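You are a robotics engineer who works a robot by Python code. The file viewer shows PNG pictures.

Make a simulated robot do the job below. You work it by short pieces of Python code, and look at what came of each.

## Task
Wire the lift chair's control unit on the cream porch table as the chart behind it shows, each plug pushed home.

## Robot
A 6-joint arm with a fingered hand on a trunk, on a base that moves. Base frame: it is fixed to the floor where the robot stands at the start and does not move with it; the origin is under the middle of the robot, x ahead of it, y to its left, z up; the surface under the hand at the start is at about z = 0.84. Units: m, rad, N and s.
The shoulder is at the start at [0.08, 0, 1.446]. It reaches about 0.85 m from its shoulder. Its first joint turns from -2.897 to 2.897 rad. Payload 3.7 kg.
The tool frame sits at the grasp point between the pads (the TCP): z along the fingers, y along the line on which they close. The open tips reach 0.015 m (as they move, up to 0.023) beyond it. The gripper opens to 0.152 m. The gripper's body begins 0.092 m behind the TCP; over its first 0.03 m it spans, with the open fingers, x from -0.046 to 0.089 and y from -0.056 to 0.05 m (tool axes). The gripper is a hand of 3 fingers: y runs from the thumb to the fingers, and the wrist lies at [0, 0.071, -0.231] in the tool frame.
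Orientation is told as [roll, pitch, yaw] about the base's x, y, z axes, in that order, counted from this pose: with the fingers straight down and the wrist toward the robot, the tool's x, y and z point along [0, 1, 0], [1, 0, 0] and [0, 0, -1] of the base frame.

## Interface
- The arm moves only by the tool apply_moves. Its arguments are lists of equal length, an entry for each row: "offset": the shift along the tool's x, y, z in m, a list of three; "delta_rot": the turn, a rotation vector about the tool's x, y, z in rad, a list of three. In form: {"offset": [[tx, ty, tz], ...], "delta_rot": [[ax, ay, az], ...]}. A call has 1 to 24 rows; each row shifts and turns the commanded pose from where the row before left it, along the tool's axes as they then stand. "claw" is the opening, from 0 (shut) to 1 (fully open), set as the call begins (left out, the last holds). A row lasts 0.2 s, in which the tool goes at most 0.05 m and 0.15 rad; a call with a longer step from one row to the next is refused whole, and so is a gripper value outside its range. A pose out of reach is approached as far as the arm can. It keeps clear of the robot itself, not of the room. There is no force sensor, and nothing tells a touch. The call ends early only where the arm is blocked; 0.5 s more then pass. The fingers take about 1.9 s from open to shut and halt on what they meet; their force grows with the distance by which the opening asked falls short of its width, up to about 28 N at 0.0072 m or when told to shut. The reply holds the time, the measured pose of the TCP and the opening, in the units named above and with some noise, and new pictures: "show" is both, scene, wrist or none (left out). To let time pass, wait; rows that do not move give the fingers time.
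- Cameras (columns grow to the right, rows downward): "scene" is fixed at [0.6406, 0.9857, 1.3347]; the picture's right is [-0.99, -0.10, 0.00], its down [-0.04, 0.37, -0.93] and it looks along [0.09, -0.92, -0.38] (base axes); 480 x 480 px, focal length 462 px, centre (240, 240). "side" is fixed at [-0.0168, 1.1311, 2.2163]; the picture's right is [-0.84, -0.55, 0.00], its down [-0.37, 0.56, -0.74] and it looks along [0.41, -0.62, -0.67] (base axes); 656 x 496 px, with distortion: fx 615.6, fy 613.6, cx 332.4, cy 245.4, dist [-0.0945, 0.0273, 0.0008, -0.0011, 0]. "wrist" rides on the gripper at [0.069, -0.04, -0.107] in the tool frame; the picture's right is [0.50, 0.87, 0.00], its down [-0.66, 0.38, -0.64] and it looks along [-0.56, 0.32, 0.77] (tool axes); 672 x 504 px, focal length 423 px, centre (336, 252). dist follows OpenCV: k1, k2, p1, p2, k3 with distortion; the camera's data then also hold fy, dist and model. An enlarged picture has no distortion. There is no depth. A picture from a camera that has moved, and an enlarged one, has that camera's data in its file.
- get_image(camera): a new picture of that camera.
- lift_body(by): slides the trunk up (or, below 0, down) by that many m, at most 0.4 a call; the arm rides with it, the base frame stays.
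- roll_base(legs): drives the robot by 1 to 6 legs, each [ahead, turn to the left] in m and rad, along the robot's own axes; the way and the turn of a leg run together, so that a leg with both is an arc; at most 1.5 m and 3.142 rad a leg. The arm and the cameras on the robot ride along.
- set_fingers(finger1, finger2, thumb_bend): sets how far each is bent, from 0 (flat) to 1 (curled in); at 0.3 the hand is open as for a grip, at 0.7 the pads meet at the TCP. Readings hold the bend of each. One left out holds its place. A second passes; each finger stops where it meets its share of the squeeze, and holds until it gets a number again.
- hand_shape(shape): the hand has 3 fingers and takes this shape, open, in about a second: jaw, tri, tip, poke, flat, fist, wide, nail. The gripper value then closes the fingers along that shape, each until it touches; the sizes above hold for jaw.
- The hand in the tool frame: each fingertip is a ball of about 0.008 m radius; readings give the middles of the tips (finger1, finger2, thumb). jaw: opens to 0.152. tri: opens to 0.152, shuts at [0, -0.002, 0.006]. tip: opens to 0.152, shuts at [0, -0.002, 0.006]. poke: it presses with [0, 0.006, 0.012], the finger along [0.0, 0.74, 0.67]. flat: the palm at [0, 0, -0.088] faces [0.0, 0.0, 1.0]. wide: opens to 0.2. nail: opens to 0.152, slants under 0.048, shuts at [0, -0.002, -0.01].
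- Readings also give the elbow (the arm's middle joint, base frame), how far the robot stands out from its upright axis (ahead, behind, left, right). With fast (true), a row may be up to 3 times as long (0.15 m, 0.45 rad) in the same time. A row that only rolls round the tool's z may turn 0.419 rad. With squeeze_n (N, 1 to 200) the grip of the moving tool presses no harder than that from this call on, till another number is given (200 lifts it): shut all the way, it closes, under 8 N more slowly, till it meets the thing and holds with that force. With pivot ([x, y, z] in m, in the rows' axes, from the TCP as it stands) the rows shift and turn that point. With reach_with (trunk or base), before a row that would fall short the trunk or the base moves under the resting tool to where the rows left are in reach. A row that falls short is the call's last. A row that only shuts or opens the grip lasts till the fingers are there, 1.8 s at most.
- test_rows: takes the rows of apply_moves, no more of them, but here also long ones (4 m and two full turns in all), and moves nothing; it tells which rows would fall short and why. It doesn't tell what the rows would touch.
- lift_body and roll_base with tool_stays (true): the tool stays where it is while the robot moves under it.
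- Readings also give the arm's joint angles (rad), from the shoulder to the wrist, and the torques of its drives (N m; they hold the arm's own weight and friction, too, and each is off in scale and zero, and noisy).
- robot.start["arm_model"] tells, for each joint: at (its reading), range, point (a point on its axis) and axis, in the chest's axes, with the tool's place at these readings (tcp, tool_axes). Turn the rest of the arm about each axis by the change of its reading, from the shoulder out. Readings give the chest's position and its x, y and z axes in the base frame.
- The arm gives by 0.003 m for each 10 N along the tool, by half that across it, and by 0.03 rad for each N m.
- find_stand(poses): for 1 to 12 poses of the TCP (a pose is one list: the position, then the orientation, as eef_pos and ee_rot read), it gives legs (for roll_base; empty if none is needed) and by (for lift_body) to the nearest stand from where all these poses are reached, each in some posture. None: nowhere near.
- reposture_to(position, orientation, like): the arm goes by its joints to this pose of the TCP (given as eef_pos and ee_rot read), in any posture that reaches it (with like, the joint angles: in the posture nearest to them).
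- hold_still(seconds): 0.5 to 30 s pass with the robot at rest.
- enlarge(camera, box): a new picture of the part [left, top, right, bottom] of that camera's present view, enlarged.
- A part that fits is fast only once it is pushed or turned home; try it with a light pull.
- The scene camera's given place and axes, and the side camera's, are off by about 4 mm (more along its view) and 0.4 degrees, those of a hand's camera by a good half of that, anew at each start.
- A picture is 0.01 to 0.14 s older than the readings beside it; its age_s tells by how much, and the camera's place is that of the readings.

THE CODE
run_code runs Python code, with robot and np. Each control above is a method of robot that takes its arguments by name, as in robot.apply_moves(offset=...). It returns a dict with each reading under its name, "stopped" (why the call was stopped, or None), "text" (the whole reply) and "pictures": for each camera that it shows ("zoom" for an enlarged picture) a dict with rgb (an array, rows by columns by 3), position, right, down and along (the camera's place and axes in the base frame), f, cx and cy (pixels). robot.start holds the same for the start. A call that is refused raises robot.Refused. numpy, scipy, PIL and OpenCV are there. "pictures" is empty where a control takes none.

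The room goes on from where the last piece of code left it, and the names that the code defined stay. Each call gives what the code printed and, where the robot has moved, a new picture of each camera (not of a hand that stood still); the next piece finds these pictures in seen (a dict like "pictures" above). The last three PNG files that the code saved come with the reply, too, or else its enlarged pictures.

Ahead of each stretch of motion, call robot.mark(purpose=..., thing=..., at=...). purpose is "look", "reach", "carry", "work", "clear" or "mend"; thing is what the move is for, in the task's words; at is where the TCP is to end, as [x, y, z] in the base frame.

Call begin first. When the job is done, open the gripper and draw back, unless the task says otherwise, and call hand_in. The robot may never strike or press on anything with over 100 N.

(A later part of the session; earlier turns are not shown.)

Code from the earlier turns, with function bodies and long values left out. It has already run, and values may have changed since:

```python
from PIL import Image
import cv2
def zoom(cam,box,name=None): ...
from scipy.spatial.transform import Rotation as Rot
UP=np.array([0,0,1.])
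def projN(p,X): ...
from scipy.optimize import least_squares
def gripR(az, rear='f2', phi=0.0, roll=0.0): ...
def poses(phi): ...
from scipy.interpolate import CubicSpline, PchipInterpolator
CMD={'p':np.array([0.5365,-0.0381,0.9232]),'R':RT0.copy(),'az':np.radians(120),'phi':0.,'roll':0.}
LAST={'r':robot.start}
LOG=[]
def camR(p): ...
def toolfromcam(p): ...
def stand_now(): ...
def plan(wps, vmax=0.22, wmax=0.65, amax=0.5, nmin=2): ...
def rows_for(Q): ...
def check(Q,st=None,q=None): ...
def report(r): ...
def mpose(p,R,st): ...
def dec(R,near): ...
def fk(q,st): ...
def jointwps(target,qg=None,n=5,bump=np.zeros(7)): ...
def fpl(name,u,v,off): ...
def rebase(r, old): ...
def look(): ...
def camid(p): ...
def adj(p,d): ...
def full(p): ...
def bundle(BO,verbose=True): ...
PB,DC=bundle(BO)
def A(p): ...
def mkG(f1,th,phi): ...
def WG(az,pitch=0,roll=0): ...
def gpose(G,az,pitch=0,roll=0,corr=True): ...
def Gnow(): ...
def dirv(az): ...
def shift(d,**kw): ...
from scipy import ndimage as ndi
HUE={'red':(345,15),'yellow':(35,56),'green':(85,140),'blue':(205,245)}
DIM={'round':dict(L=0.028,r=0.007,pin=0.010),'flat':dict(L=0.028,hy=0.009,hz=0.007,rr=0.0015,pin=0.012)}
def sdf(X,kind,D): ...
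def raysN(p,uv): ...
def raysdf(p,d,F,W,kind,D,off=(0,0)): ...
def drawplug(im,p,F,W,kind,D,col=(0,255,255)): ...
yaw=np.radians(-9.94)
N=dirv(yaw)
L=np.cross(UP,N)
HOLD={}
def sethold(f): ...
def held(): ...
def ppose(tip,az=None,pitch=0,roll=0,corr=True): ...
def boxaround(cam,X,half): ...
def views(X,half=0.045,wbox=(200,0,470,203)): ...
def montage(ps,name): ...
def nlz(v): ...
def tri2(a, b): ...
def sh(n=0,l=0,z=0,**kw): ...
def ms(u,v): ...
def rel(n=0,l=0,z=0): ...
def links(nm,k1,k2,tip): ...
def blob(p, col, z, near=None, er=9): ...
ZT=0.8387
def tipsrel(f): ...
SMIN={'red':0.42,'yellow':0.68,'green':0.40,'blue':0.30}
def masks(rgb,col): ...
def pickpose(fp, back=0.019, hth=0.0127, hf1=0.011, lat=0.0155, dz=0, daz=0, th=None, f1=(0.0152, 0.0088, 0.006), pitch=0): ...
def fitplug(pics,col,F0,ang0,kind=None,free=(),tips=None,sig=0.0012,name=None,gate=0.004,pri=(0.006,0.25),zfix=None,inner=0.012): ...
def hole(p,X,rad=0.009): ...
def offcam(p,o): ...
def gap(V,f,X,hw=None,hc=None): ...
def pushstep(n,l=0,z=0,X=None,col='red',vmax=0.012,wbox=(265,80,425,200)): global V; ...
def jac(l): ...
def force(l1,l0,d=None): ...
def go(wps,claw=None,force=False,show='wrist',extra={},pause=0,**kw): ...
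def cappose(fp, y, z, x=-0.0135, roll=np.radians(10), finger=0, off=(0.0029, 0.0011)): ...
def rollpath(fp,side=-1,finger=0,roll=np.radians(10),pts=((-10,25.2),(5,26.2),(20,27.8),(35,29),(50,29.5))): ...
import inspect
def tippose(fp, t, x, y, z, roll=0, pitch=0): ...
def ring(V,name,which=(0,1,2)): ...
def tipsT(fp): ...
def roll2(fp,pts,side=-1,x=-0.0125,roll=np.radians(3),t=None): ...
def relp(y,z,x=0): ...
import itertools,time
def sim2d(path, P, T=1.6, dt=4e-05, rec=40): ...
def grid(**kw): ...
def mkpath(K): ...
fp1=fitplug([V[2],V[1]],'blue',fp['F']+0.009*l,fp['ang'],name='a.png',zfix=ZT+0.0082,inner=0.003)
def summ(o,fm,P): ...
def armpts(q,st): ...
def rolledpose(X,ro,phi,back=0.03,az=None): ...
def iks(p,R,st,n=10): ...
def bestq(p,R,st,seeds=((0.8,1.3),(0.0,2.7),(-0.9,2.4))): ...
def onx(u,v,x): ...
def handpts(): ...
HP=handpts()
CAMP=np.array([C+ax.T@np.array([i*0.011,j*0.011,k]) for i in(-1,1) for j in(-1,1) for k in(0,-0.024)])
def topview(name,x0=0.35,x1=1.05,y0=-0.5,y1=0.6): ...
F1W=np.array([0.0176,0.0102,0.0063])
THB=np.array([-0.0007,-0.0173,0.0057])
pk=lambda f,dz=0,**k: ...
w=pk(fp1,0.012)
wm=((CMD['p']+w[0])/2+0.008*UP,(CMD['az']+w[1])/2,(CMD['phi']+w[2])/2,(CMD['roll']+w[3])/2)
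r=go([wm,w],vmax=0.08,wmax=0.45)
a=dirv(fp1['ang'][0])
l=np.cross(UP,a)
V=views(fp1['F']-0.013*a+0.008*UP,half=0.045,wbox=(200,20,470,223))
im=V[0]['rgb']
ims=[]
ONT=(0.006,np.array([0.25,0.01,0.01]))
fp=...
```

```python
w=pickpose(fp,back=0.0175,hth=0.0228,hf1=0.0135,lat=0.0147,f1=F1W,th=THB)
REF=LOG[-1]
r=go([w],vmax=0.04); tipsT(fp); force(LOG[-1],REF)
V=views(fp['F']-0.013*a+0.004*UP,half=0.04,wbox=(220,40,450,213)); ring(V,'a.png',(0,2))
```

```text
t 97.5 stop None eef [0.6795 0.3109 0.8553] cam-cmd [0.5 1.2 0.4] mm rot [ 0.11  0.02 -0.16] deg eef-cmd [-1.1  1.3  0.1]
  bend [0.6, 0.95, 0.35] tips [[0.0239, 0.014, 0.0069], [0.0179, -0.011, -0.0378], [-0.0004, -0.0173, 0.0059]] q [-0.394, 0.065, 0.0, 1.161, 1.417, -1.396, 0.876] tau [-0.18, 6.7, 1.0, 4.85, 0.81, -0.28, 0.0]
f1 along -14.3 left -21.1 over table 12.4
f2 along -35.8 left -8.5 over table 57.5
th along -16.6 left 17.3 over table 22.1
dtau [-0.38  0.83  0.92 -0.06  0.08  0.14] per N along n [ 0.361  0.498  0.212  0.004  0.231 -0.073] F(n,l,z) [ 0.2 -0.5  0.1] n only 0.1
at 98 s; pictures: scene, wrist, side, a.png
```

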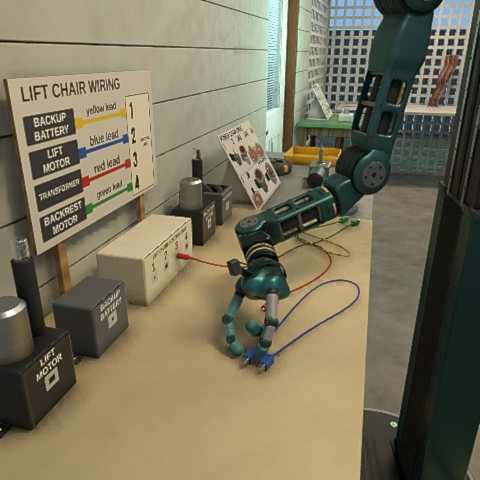

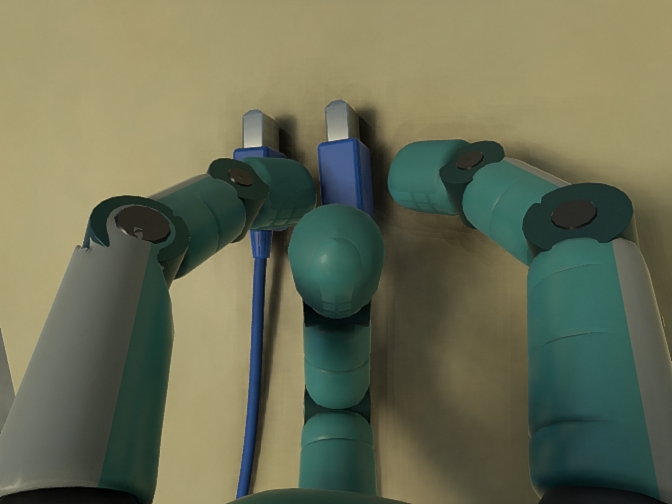

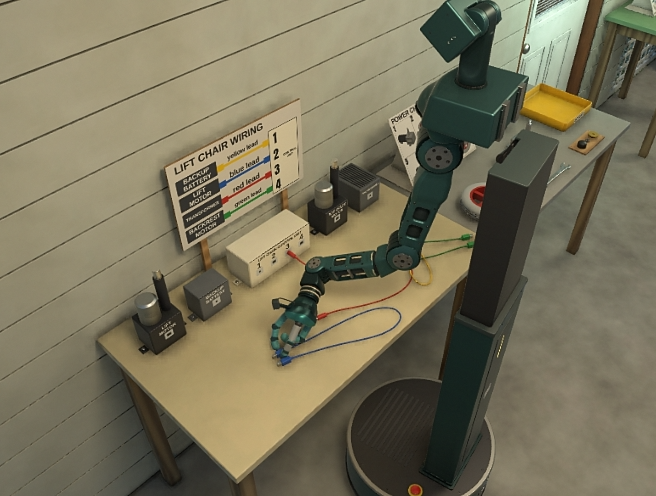

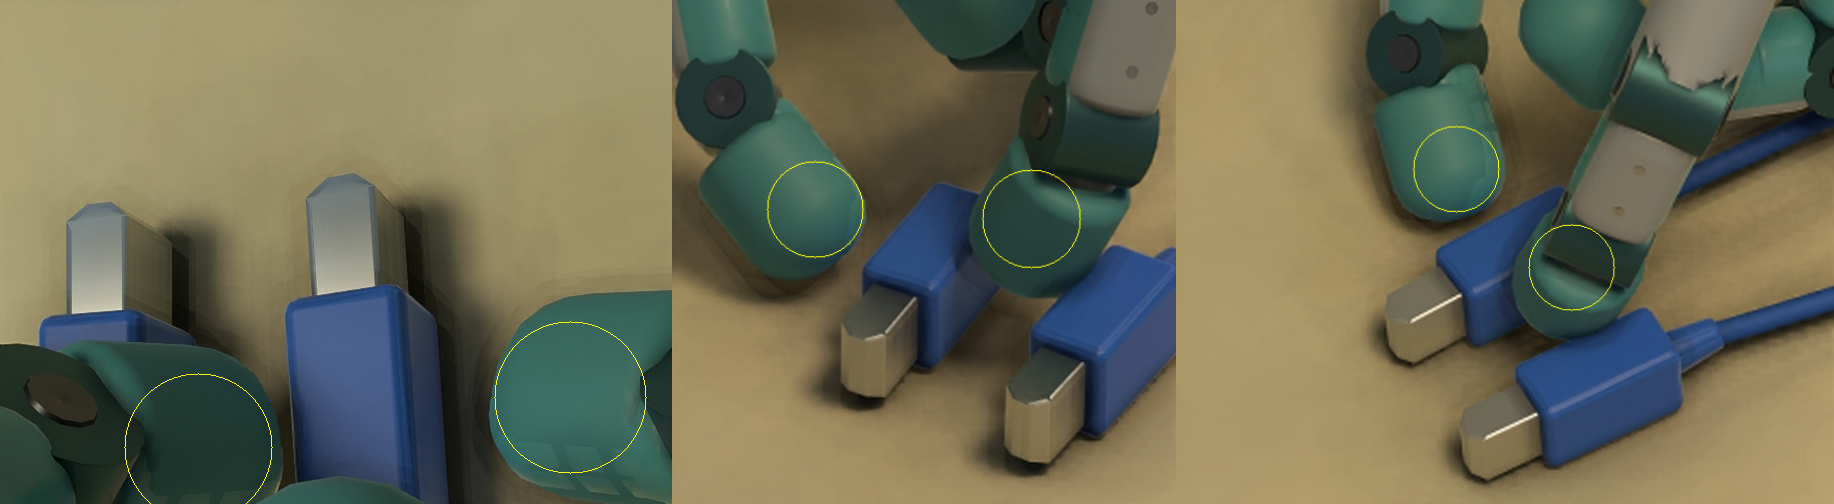

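```python
r=robot.set_fingers(finger1=0.73); report(r); look(); tipsT(fp)
V=views(fp['F']-0.013*a+0.004*UP,half=0.04,wbox=(220,40,450,213)); ring(V,'a.png',(0,2))
f=fitplug(V,'blue',fp['F']+0.001*l,fp['ang'],name='b.png',inner=0.003,gate=0.004)
```

```text
t 98.8 stop None eef [0.6793 0.3106 0.8564] eef-cmd [-1.3  1.   1.2]
  bend [0.7, 0.95, 0.35] tips [[0.0069, 0.0041, 0.0053], [0.0179, -0.011, -0.0378], [0.0, -0.0217, 0.0088]] q [-0.394, 0.065, 0.0, 1.164, 1.415, -1.398, 0.878] tau [-0.68, 5.9, 1.42, 4.55, 0.58, -0.43, 0.15]
cam-cmd [1.4 1.1 1.6] rot [ 0.15 -0.12 -0.22]
f1 along -21.5 left -3.6 over table 14.3
f2 along -35.7 left -9.2 over table 58.8
th along -12.3 left 19.9 over table 23.8
fit F [0.6905 0.3363 0.848 ] az,pitch,roll [47.5 -2.7 98.8] offs [[-0.0, 0.0], [-1.4, 0.1], [-0.1, -0.1]] {} n [138, 140, 232] ok True
at 99 s; pictures: scene, wrist, side, a.png, b.png
```

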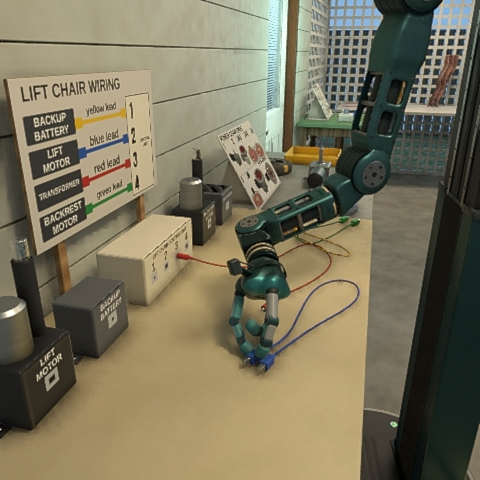

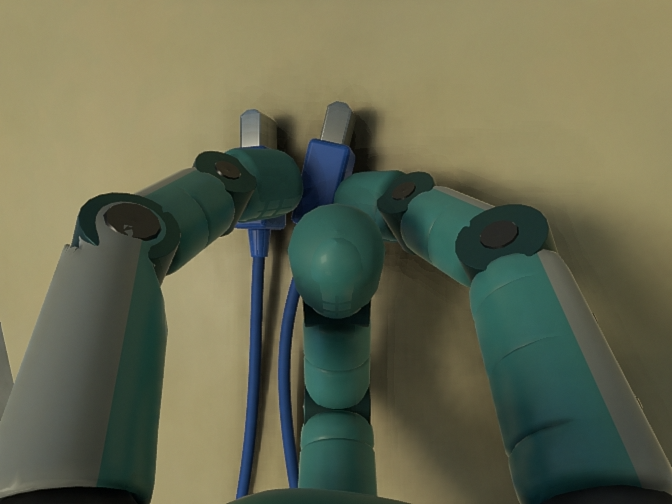

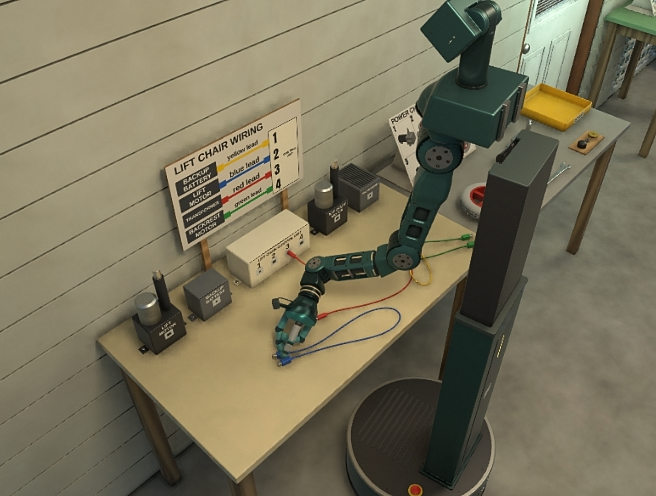

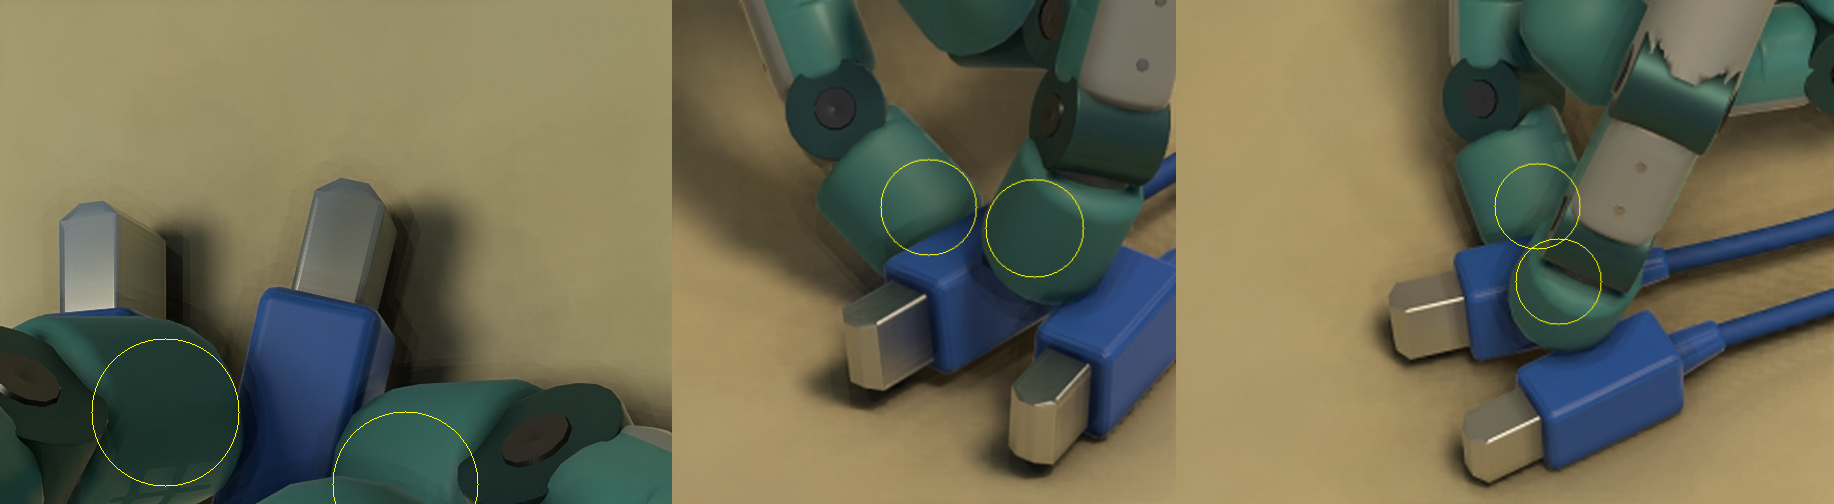

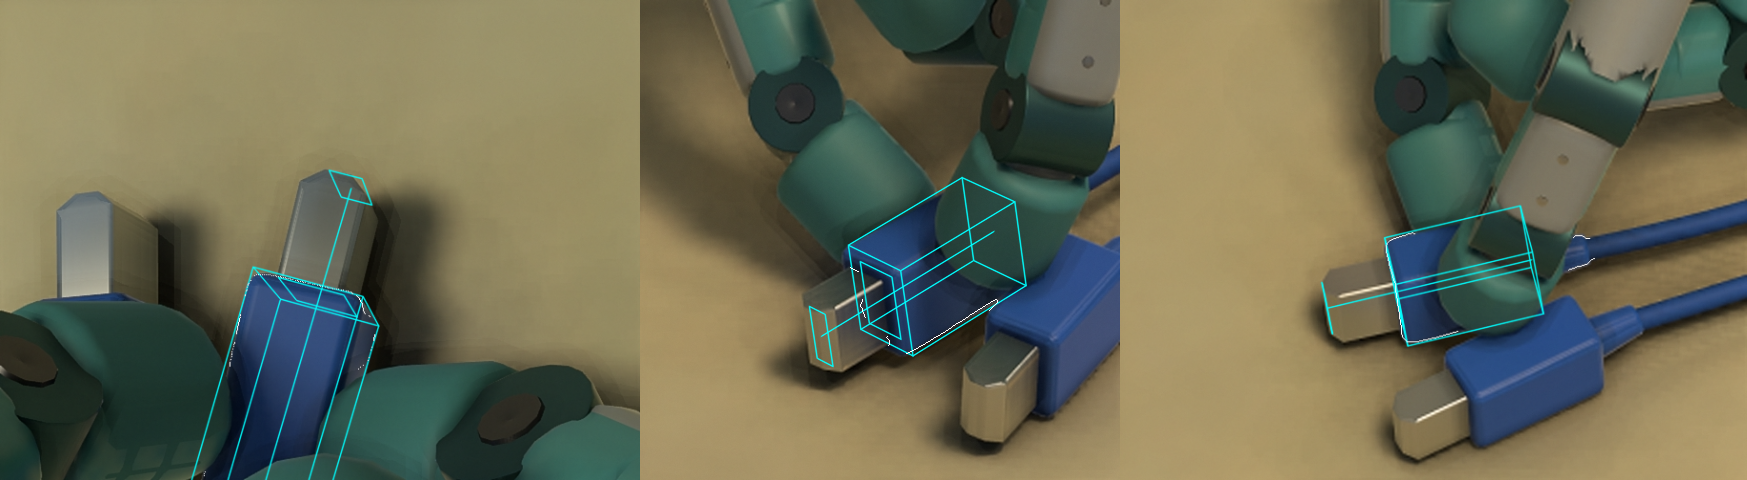

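```python
sethold(f)
def target(X,gapn,dl=0,dz=0,roll=0,pitch=0,daz=0):
    W=WG(yaw+daz,pitch,roll); R=W@HOLD['W'].T; Tt=HOLD['F']+HOLD['W'][:,0]*HOLD['pin']; return np.array(X)-gapn*N+dl*L+dz*UP-R@Tt,R
def clear(p,R,X):
    Z=(p+HP@R.T)[:,2]-ZT; return 'table %.1f (pt %s) cam-face %.1f hand-face %.1f'%(Z.min()*1000,HP[Z.argmin()].round(3),((X-(p+CAMP@R.T))@N).min()*1000,((X-(p+HP@R.T))@N).min()*1000)
p,R=target(PB['s2'],0); print(np.degrees(dec(R,yaw)),clear(p,R,PB['s2']),bestq(p,R,(0.351,0,0,1.37),((-0.9,2.4),)))
robot.mark(purpose='carry',thing='blue lead plug',at=list(p))
r=shift(0.03*UP-0.004*l,vmax=0.05)
F_,an=held(); V=views(F_-0.013*a+0.004*UP,half=0.04,wbox=(220,40,450,213)); ring(V,'a.png',(0,2))
f=fitplug(V,'blue',F_,an,name='b.png',inner=0.003,gate=0.004); sethold(f); tipsrel(f)
p,R=target(PB['s2'],0); print(np.degrees(dec(R,yaw)),clear(p,R,PB['s2']),bestq(p,R,(0.351,0,0,1.37),((-0.9,2.4),)))
```

```text
[ 51.8653 -24.1185 -71.1673] table 13.7 (pt [-0.01 -0.06 -0.04]) cam-face 22.6 hand-face 41.1 (np.float64(0.5411096029807272), array([-0.6758,  0.33  ,  0.    ,  1.2585, -0.6412, -1.466 ,  2.0359]))
t 99.9 stop None eef [0.6832 0.3074 0.8851] cam-cmd [ 2.9 -1.5  0.3] mm rot [ 0.01 -0.12 -0.2 ] deg eef-cmd [-1.1 -0.7 -0.1]
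  bend [0.7, 0.95, 0.35] tips [[0.0069, 0.0041, 0.0053], [0.0179, -0.011, -0.0378], [0.0, -0.0217, 0.0088]] q [-0.379, 0.033, 0.0, 1.325, 1.391, -1.433, 1.004] tau [-0.7, 5.85, 1.05, 4.86, 0.8, -0.21, 0.01]
fit F [0.6946 0.3331 0.8755] az,pitch,roll [ 50.3  -1.9 104. ] offs [[-0.0, 0.0], [-0.4, -0.2], [-0.3, -0.0]] {} n [157, 136, 237] ok True
f1 [-17.7   9.2  13.9]
th [-16.4  12.4 -12.8]
[ 63.934  -37.1014 -75.7922] table 7.1 (pt [-0.01 -0.06 -0.04]) cam-face 23.4 hand-face 39.5 (np.float64(0.5675109181980238), array([-0.7083,  0.3685,  0.    ,  1.1141, -0.7454, -1.4396,  2.114 ]))
at 100 s; pictures: scene, wrist, side, a.png, b.png
```

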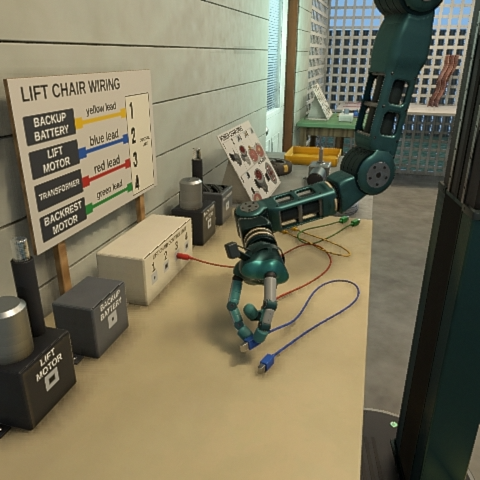

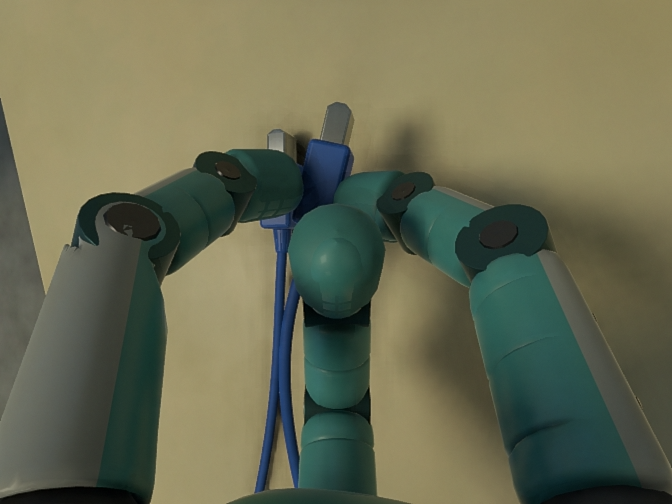

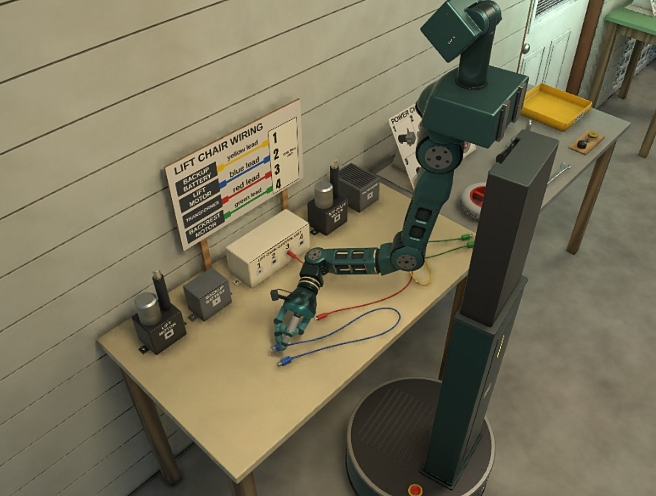

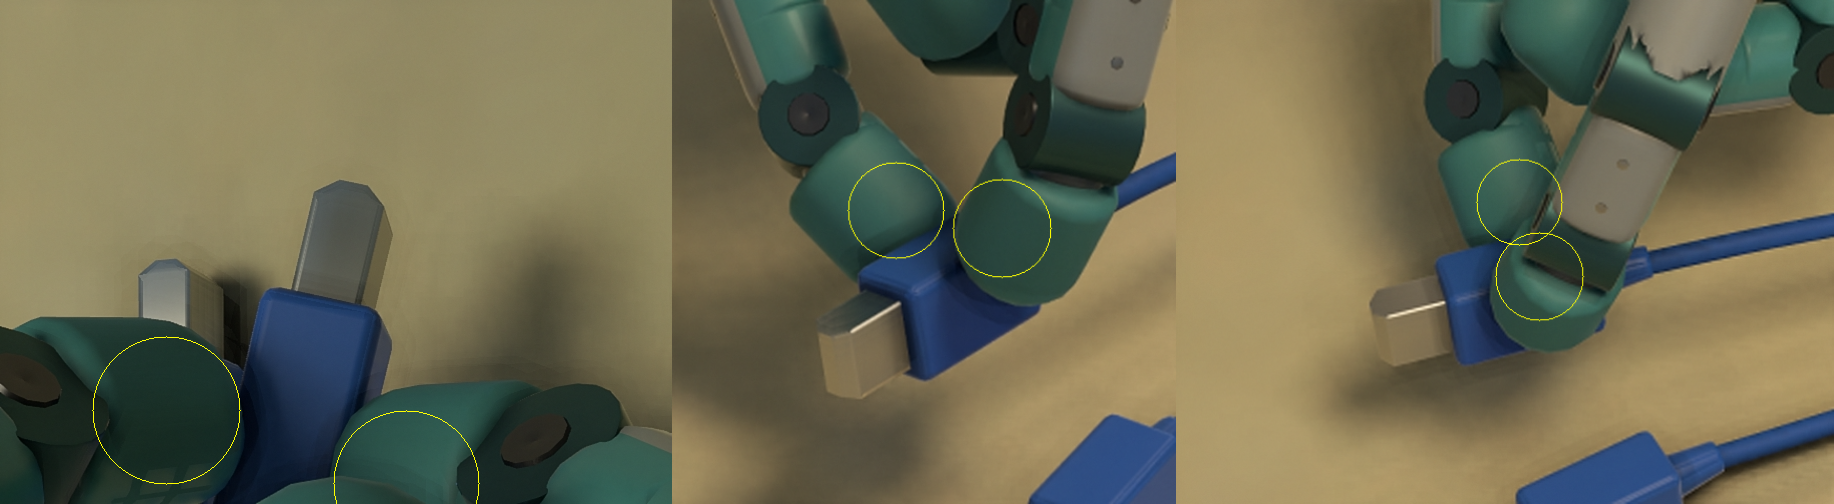

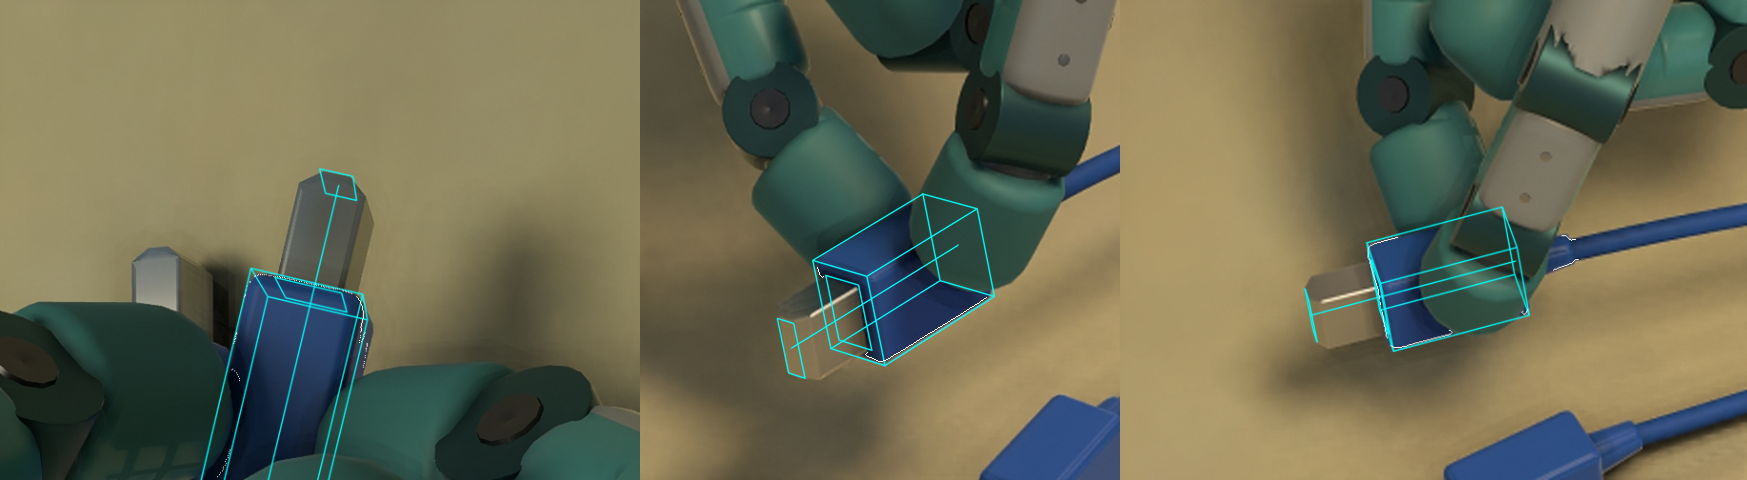

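```python
Vz=[zoom('wrist',(275,90,395,180)),zoom('scene',boxaround('scene',f['F'],0.022)),zoom('side',boxaround('side',f['F'],0.022))]
m,_=masks(Vz[0]['rgb'],'blue'); x=Vz[0]['rgb'].copy(); e=m&~ndi.binary_erosion(m); x[e]=255
Image.fromarray(np.clip(x*1.5,0,255).astype('u1')).resize((1344,1008),Image.BICUBIC).save('a.png'); montage(Vz[1:],'b.png'); Image.open('b.png').resize((1800,900)).save('b.png')
print([ (p['rgb'].shape,p['f']) for p in Vz])
```

```text
[((504, 672, 3), 2369.9), ((480, 480, 3), 7399.6), ((502, 656, 3), 9265.7)]
at 100 s; pictures: a.png, b.png
```

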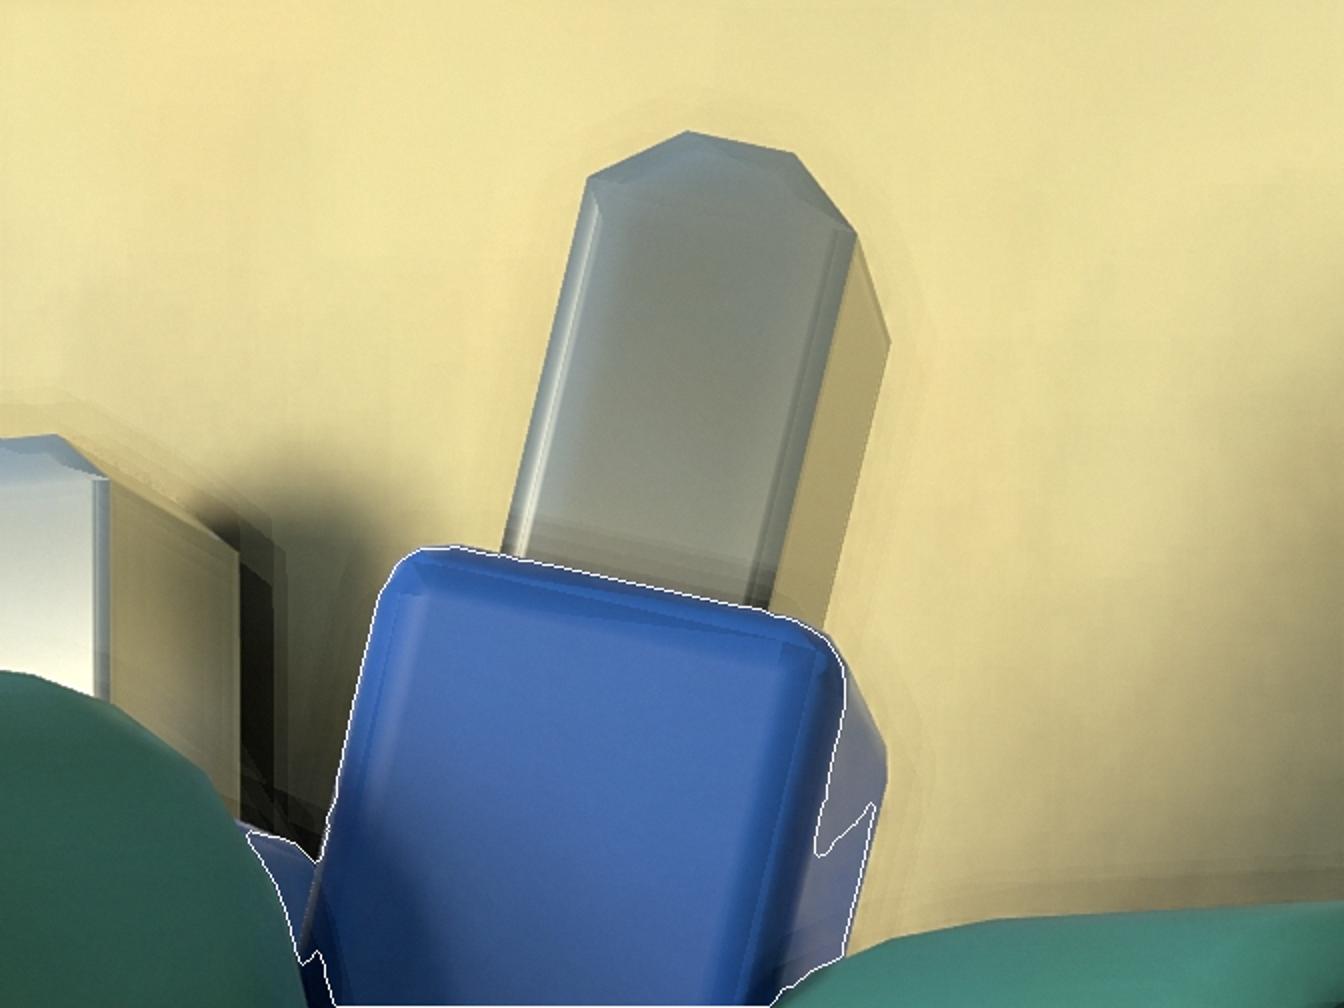

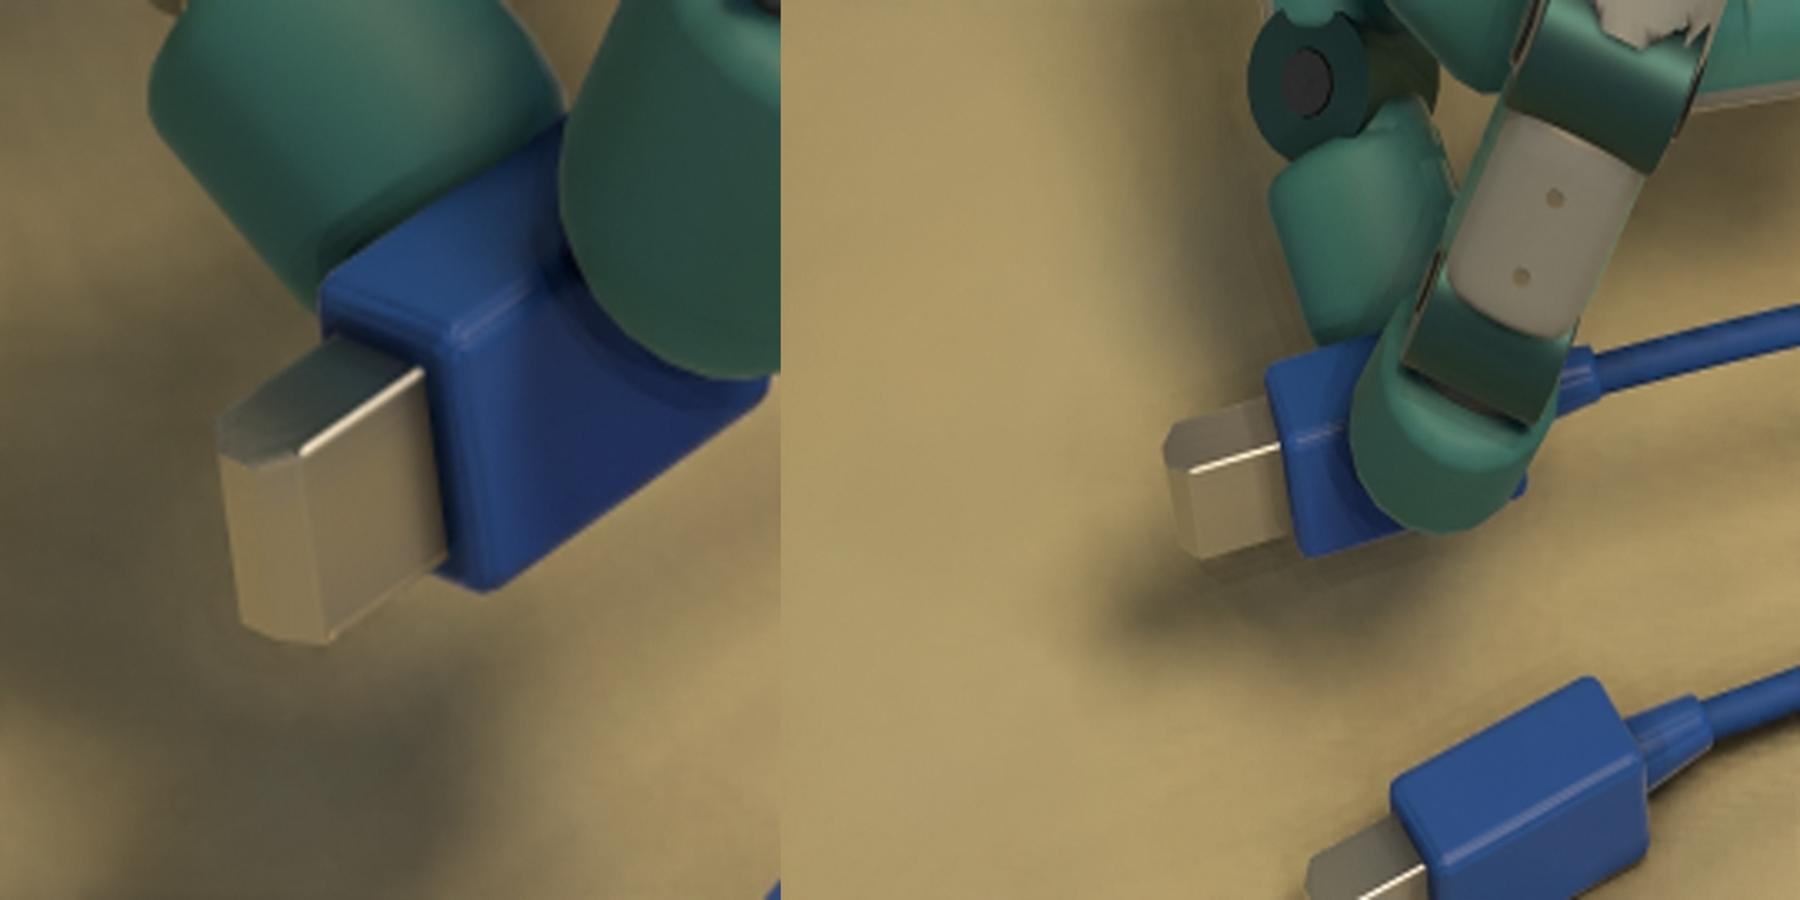

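```python
from scipy.spatial import ConvexHull
from matplotlib.path import Path as _P if False else None
```

```text
Traceback (most recent call last):
  File "code110", line 2
    from matplotlib.path import Path as _P if False else None
                                           ^^
SyntaxError: invalid syntax
at 100 s; pictures: none, as the robot has not moved
```

```python
from scipy.spatial import ConvexHull
FD=dict(L=0.0266,hy=0.0082,hz=0.0066,rr=0.0013,pin=0.0135,ty=0.006,tz=0.004,xt=0.0112,py=0.0055,pz=0.0016,tc=0.0003)
RD=dict(L=0.0277,r=0.0068,pin=0.0094,pr=0.00275,xt=0.0075,tr=0.0012)
_sp=np.array([[np.cos(a_)*np.cos(b_),np.cos(a_)*np.sin(b_),np.sin(a_)] for a_ in np.radians([0,30,60]) for b_ in np.radians([0,30,60,90])]+[[0,0,1]])
_sg=np.array(list(itertools.product((-1,1),repeat=3)))
def parts(kind,D):
    if kind=='flat':
        h=np.array([D['L']/2,D['hy'],D['hz']])-D['rr']; B=(_sg[:,None,:]*(h+D['rr']*_sp)[None]).reshape(-1,3)-[D['L']/2,0,0]
        T=[[x,sy*(D['ty']-c1),sz*(D['tz']-c2)] for x in(0,D['xt']) for sy in(-1,1) for sz in(-1,1) for c1,c2 in((0,D['tc']),(D['tc'],0))]+[[D['pin'],sy*D['py'],sz*D['pz']] for sy in(-1,1) for sz in(-1,1)]
    else:
        t=np.linspace(0,2*np.pi,40,endpoint=False); rg=lambda x,r:np.c_[x+0*t,r*np.cos(t),r*np.sin(t)]
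        B=np.vstack([rg(0,D['r']-0.0005),rg(-0.0005,D['r']),rg(-D['L']+0.0005,D['r']),rg(-D['L'],D['r']-0.0005)]); T=np.vstack([rg(0,D['pr']),rg(D['xt'],D['pr']),rg(D['pin'],D['tr'])])
    return [B,np.array(T)]
def edgefit(pics,f0,free=(),name=None,ws=(0.0012,0.0008,0.0005,0.0003),sig=0.0012,pri=(0.003,0.15),D0=None,zfix=None,quiet=False):
    kind=f0['kind']; D0=dict(D0 or (FD if kind=='flat' else RD)); nv=len(pics); PP=[A(p) for p in pics]
    of=np.zeros((nv,2)); n0=min(nv,len(f0.get('offs',[]))); 
    if n0: of[:n0]=np.array(f0['offs'])[:n0,:2]
    x=np.r_[f0['F'],f0['ang'],of.ravel(),[D0[k] for k in free]]; x0=x.copy()
    IM=[cv2.GaussianBlur(np.sqrt(p['rgb'].astype('f4')),(0,0),0.9) for p in PP]; FM=[ndi.binary_dilation(masks(p['rgb'],'blue')[1],iterations=2) for p in PP]
    def un(x):
        D=dict(D0); D.update(zip(free,x[6+2*nv:])); return x[:3],WG(*x[3:6]),D
    def uvs(x,i,Ps):
        F,W,D=un(x); p=PP[i]; o=x[6+2*i:8+2*i]; return [np.stack(projN(p,F-o[0]*p['right']-o[1]*p['down']+Q@W.T),-1) for Q in Ps]
    for w in ws:
        F,W,D=un(x); Ps=parts(kind,D); S=[]
        for i,p in enumerate(PP):
            U=uvs(x,i,Ps); sc=p['f']/((F-p['position'])@p['along']); H=[ConvexHull(u) for u in U]; front=(p['position']-F)@W[:,0]>0; rows=[]
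            for k in range(2):
                vs=H[k].vertices; seglen=np.linalg.norm(U[k][np.roll(vs,-1)]-U[k][vs],axis=1); cum=np.r_[0,np.cumsum(seglen)]
                for s_ in np.arange(0,cum[-1],0.0004*sc):
                    j=np.searchsorted(cum,s_,side='right')-1; ia,ib=vs[j],vs[(j+1)%len(vs)]; t=(s_-cum[j])/seglen[j]; e=(U[k][ib]-U[k][ia])/seglen[j]; nrm=np.array([e[1],-e[0]]); c=U[k][ia]*(1-t)+U[k][ib]*t
                    ins=(H[1-k].equations[:,:2]@c+H[1-k].equations[:,2]).max()<0.0003*sc
                    if ins and ((k==1 and not front) or (k==0 and front)): continue
                    if k==1 and Ps[1][ia][0]==0 and Ps[1][ib][0]==0: continue
                    ds=np.arange(-w*sc-1,w*sc+1.01,0.5); q=c+ds[:,None]*nrm-0.5
                    if q.min()<1 or (q.max(0)>np.array(IM[i].shape[1::-1])-2).any() or FM[i][int(c[1]),int(c[0])]: continue
                    pr=np.stack([ndi.map_coordinates(IM[i][...,ch],q.T[::-1],order=1) for ch in range(3)],1); g=np.linalg.norm(pr[2:]-pr[:-2],axis=1); d=ds[1:-1]
                    pk_=(g[1:-1]>=g[:-2])&(g[1:-1]>=g[2:])&(g[1:-1]>0.10)
                    if not pk_.any(): continue
                    j=1+np.argmax(pk_*np.sqrt(g[1:-1])*np.exp(-0.5*(d[1:-1]/(w*sc))**2)); dd=d[j]+0.25*(g[j-1]-g[j+1])/(g[j-1]-2*g[j]+g[j+1]-1e-9)
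                    rows.append([k,ia,ib,t,*nrm,*(c+dd*nrm)])
            S.append((np.array(rows).reshape(-1,8),sc))
        def res(x):
            F,W,D=un(x); Ps=parts(kind,D); out=[]
            for i,(Rw,sc) in enumerate(S):
                U=uvs(x,i,Ps); UU=np.vstack(U); o_=(Rw[:,0]*len(U[0])).astype(int); c=UU[o_+Rw[:,1].astype(int)]*(1-Rw[:,3:4])+UU[o_+Rw[:,2].astype(int)]*Rw[:,3:4]
                e=((c-Rw[:,6:8])*Rw[:,4:6]).sum(1)/sc/(w/4); out.append(0.8*np.sign(e)*np.sqrt(np.log1p(e*e))); out.append(x[6+2*i:8+2*i]/(0.00003 if i==0 else sig))
            out+=[(x[:3]-x0[:3])/pri[0],(x[3:6]-x0[3:6])/pri[1],(x[6+2*nv:]-x0[6+2*nv:])/0.0005]
            if zfix is not None: out.append([(x[2]-zfix)/0.0003])
            return np.concatenate(out)
        x=least_squares(res,x,x_scale=np.r_[[.001]*3,[.05]*3,[.001]*(len(x)-6)],max_nfev=20).x
    F,W,D=un(x); Ps=parts(kind,D); ims=[]
    for i,p in enumerate(PP):
        k=640/p['rgb'].shape[0]; im=cv2.resize(np.clip(p['rgb']*1.3,0,255).astype('u1'),None,fx=k,fy=k,interpolation=cv2.INTER_CUBIC)
        for u in uvs(x,i,Ps): cv2.polylines(im,[np.round((u[ConvexHull(u).vertices]*k-.5)*16).astype(np.int32)],True,(0,255,255),1,cv2.LINE_AA,4)
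        for r_ in S[i][0]: cv2.circle(im,(int(r_[6]*k),int(r_[7]*k)),1,(255,0,0),-1)
        ims.append(im)
    if name: Image.fromarray(np.hstack(ims)).save(name)
    offs=np.c_[x[6:6+2*nv].reshape(-1,2),np.zeros(nv)]
    if not quiet: print('edge F',F,'az,pitch,roll',np.degrees(x[3:6]).round(1),'offs',(offs[:,:2]*1000).round(1).tolist(),{k:round(D[k]*1000,2) for k in free},'n',[len(s[0]) for s in S])
    return dict(F=F,W=W,ang=x[3:6],D=D,offs=offs,kind=kind,tip=F+W[:,0]*D['pin'],ok=True)
g0=dict(f); g0['ang']=f['ang']-np.radians([1.5,0,4])
g=edgefit(Vz,g0,name='a.png')
g=edgefit(Vz,g,free=('pin','ty','tz','xt','py','pz','hy','hz','rr'),name='b.png',ws=(0.0006,0.0004,0.0003))
```

```text
edge F [0.695  0.3331 0.8751] az,pitch,roll [ 49.8  -1.2 100.4] offs [[-0.0, -0.0], [-0.7, 0.0], [-0.3, -0.1]] {} n [148, 151, 154]
edge F [0.695  0.3333 0.8749] az,pitch,roll [ 50.1  -1.4 100.9] offs [[-0.0, 0.0], [-0.5, 0.2], [-0.0, 0.0]] {'pin': np.float64(13.04), 'ty': np.float64(6.07), 'tz': np.float64(4.05), 'xt': np.float64(11.01), 'py': np.float64(5.29), 'pz': np.float64(1.76), 'hy': np.float64(8.42), 'hz': np.float64(7.1), 'rr': np.float64(2.12)} n [170, 149, 158]
at 100 s; pictures: none, as the robot has not moved
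```

```python
g=edgefit(Vz,g,free=('pin','ty','tz','xt','py','pz','hy','hz','rr','L'),name='e1.png',ws=(0.0005,0.0003),D0=g['D'])
```

```text
edge F [0.6951 0.3332 0.875 ] az,pitch,roll [ 50.1  -1.3 101. ] offs [[-0.0, 0.0], [-0.5, 0.0], [-0.0, -0.1]] {'pin': np.float64(13.0), 'ty': np.float64(6.07), 'tz': np.float64(4.05), 'xt': np.float64(10.98), 'py': np.float64(5.33), 'pz': np.float64(1.76), 'hy': np.float64(8.44), 'hz': np.float64(7.11), 'rr': np.float64(2.16), 'L': np.float64(26.59)} n [171, 147, 158]
at 100 s; pictures: none, as the robot has not moved
```

```python
im=Image.open('e1.png'); print(im.size); im.crop((0,0,1500,640)).save('a.png'); im.crop((1493,0,im.size[0],640)).save('b.png')
```

```text
(2329, 640)
at 100 s; pictures: a.png, b.png
```

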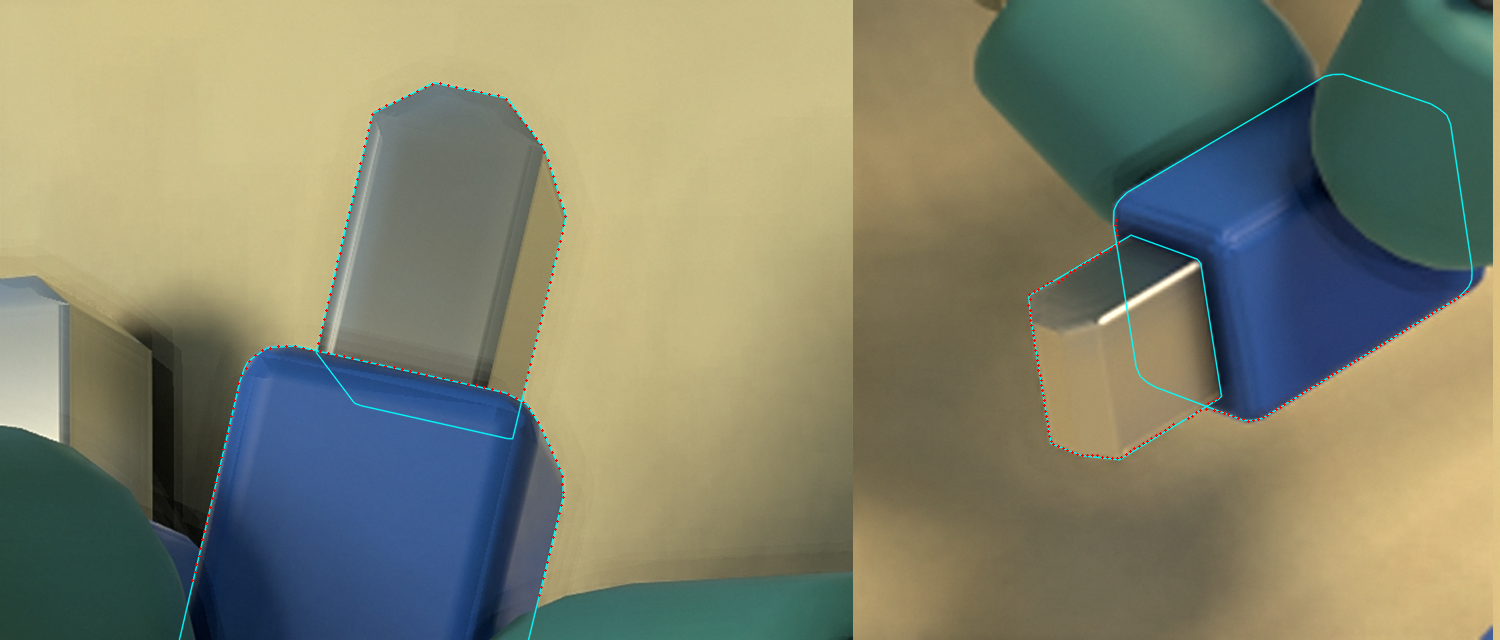

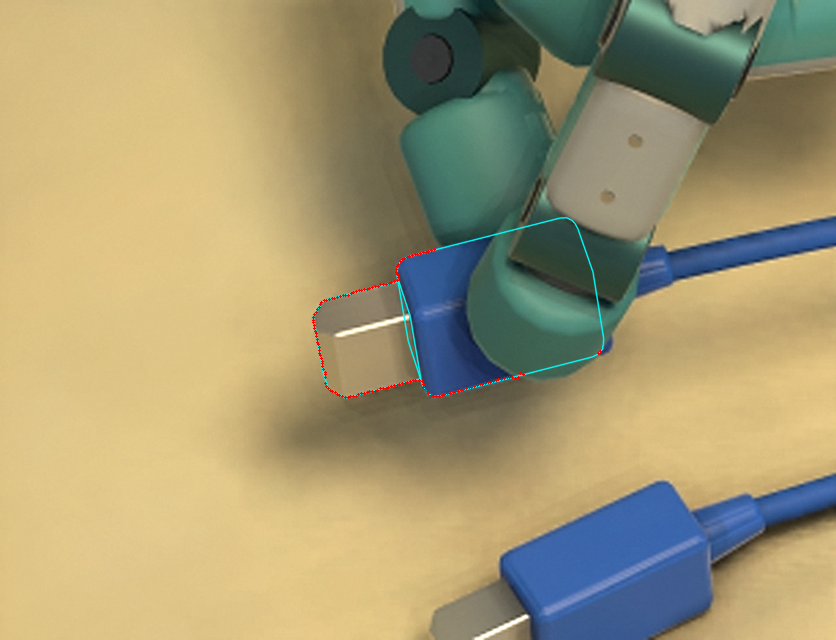

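```python
FD.update(L=0.028,hy=0.00845,hz=0.00707,rr=0.0021,pin=0.013,ty=0.00606,tz=0.00405,xt=0.011,py=0.0053,pz=0.00176)
DIM['flat'].update(L=0.0275,hy=0.0083,hz=0.0069,rr=0.002,pin=0.013)
exec(inspect.getsource(edgefit).replace("k=640/","k=500/"))
g=edgefit(Vz,g,ws=(0.0005,0.0003)); sethold(g)
def eul(W):
    az,ph,ro=Rot.from_matrix(W).as_euler('ZYX'); return np.array([az,-ph,ro])
def planH(keys,fr=None,vmax=0.22,wmax=0.65,amax=0.5,corr=True,nmin=2):
    # keys: (point, az, pitch, roll) of a frame that rides with the hand (the held plug's tip by default)
    Tt,Wh=fr or (HOLD['F']+HOLD['W'][:,0]*HOLD['pin'],HOLD['W'])
    dR=LAST['R']@CMD['R'].T if corr else np.eye(3); d=(LAST['p']+LAST['R']@Tt)-(CMD['p']+CMD['R']@Tt) if corr else np.zeros(3)
    k0=np.r_[CMD['p']+CMD['R']@Tt+d,eul(dR@CMD['R']@Wh)]; K=np.array([k0]+[np.r_[k[0],k[1],k[2],k[3]] for k in keys])
    for j in (3,5): K[0,j]+=2*np.pi*np.round((K[1,j]-K[0,j])/2/np.pi)
    dd=np.diff(K,axis=0); seg=np.maximum(np.linalg.norm(dd[:,:3],axis=1)/vmax,np.linalg.norm(dd[:,3:],axis=1)/wmax)+1e-6
    s=np.r_[0,np.cumsum(np.sqrt(seg))]; f=PchipInterpolator(s,K,axis=0) if len(K)>2 else (lambda t:K[0]+np.outer(np.asarray(t)/s[-1],K[1]-K[0]))
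    def pr(Kk):
        R=Rot.from_matrix(dR.T)*Rot.from_euler('ZYX',Kk[:,3:]*[1,-1,1])*Rot.from_matrix(Wh.T); return Kk[:,:3]-d-R.apply(Tt),R
    ss=np.linspace(0,s[-1],400); P_,R_=pr(f(ss))
    tt=np.r_[0,np.cumsum(np.maximum(np.linalg.norm(np.diff(P_,axis=0),axis=1)/vmax,(R_[1:]*R_[:-1].inv()).magnitude()/wmax)+1e-9)]
    T0=tt[-1]; ta=min(vmax/amax,np.sqrt(T0*vmax/amax)); T=T0+ta
    n=max(nmin,int(np.ceil(T/0.2))); t=np.linspace(0,T,2001); v=np.minimum(1,np.minimum(t,T-t)/ta); c=np.r_[0,np.cumsum((v[1:]+v[:-1])/2)]; c*=T0/c[-1]
    P_,R_=pr(f(np.interp(np.interp(np.arange(1,n+1)/n*T,t,c),tt,ss))); Q=[]; az=CMD['az']
    for p,R in zip(P_,R_.as_matrix()):
        e=dec(R,az); az=e[0]; Q.append(np.r_[p,e])
    return np.array(Q)
def runQ(Q,claw=None,force=False,show='wrist',pause=0):
    c=check(Q)
    if c['err']>0.002 and not force: raise RuntimeError(str(c))
    if pause: Q=np.vstack([np.tile(np.r_[CMD['p'],CMD['az'],CMD['phi'],CMD['roll']],(pause,1)),Q])
    for Qi in np.array_split(Q,int(np.ceil(len(Q)/24))):
        off,rot=rows_for(Qi); a_=dict(offset=off,delta_rot=rot,show=show)
        if claw is not None: a_['claw']=claw; claw=None
        r=robot.apply_moves(**a_); k=Qi[-1]; CMD.update(p=k[:3].copy(),az=k[3],phi=k[4],roll=k[5],R=gripR(k[3],'f2',k[4],k[5]))
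        if r['stopped']: print('STOPPED',r['text']); break
    report(r); return r
def lowest(Q): return np.array([((k[:3]+np.vstack([HP,CAMP])@gripR(k[3],'f2',k[4],k[5]).T)[:,2].min()-ZT) for k in Q])
def facegap(Q): return np.array([((PB['s2']-(k[:3]+np.vstack([HP,CAMP])@gripR(k[3],'f2',k[4],k[5]).T))@N).min() for k in Q])
S2=PB['s2']+np.array([-0.0010,0.0018,0.0005])
rad=np.radians
keys=[(np.array([0.745,0.285,0.965]),rad(35),0,rad(80)),(S2-0.028*N+0.083*UP,yaw,0,0)]
Q=planH(keys,vmax=0.16,wmax=0.6); print(check(Q)); print((lowest(Q)*1000).round(),(facegap(Q)*1000).round())
off,rot=rows_for(Q); print(robot.test_rows(offset=off,delta_rot=rot)['text'])
p,R=target(S2,0); print(clear(p,R,S2))
```

```text
edge F [0.6951 0.3331 0.8752] az,pitch,roll [ 50.1  -1.4 100.9] offs [[-0.0, 0.0], [-0.5, -0.1], [-0.0, -0.3]] {} n [170, 154, 167]
{'n': 20, 'margin': 0.422, 'err': 0.0, 'jump': 0.2, 'q': array([-0.77,  0.28,  1.31, -0.71, -1.53,  2.11])}
[ 91. 119. 148. 166. 172. 170. 167. 163. 158. 153. 147. 141. 135. 128.
 121. 114. 108. 101.  95.  93.] [193. 194. 197. 198. 198. 198. 197. 194. 189. 183. 174. 165. 154. 141.
 127. 111.  95.  77.  60.  55.]
every row is in reach
fingertips at the last pose, as now bent (base frame): [[0.836, 0.094, 0.985], [0.83, 0.14, 0.987], [0.837, 0.098, 0.958]]
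table 10.5 (pt [-0.01 -0.06 -0.04]) cam-face 21.5 hand-face 38.7
at 100 s; pictures: scene, wrist, side
```

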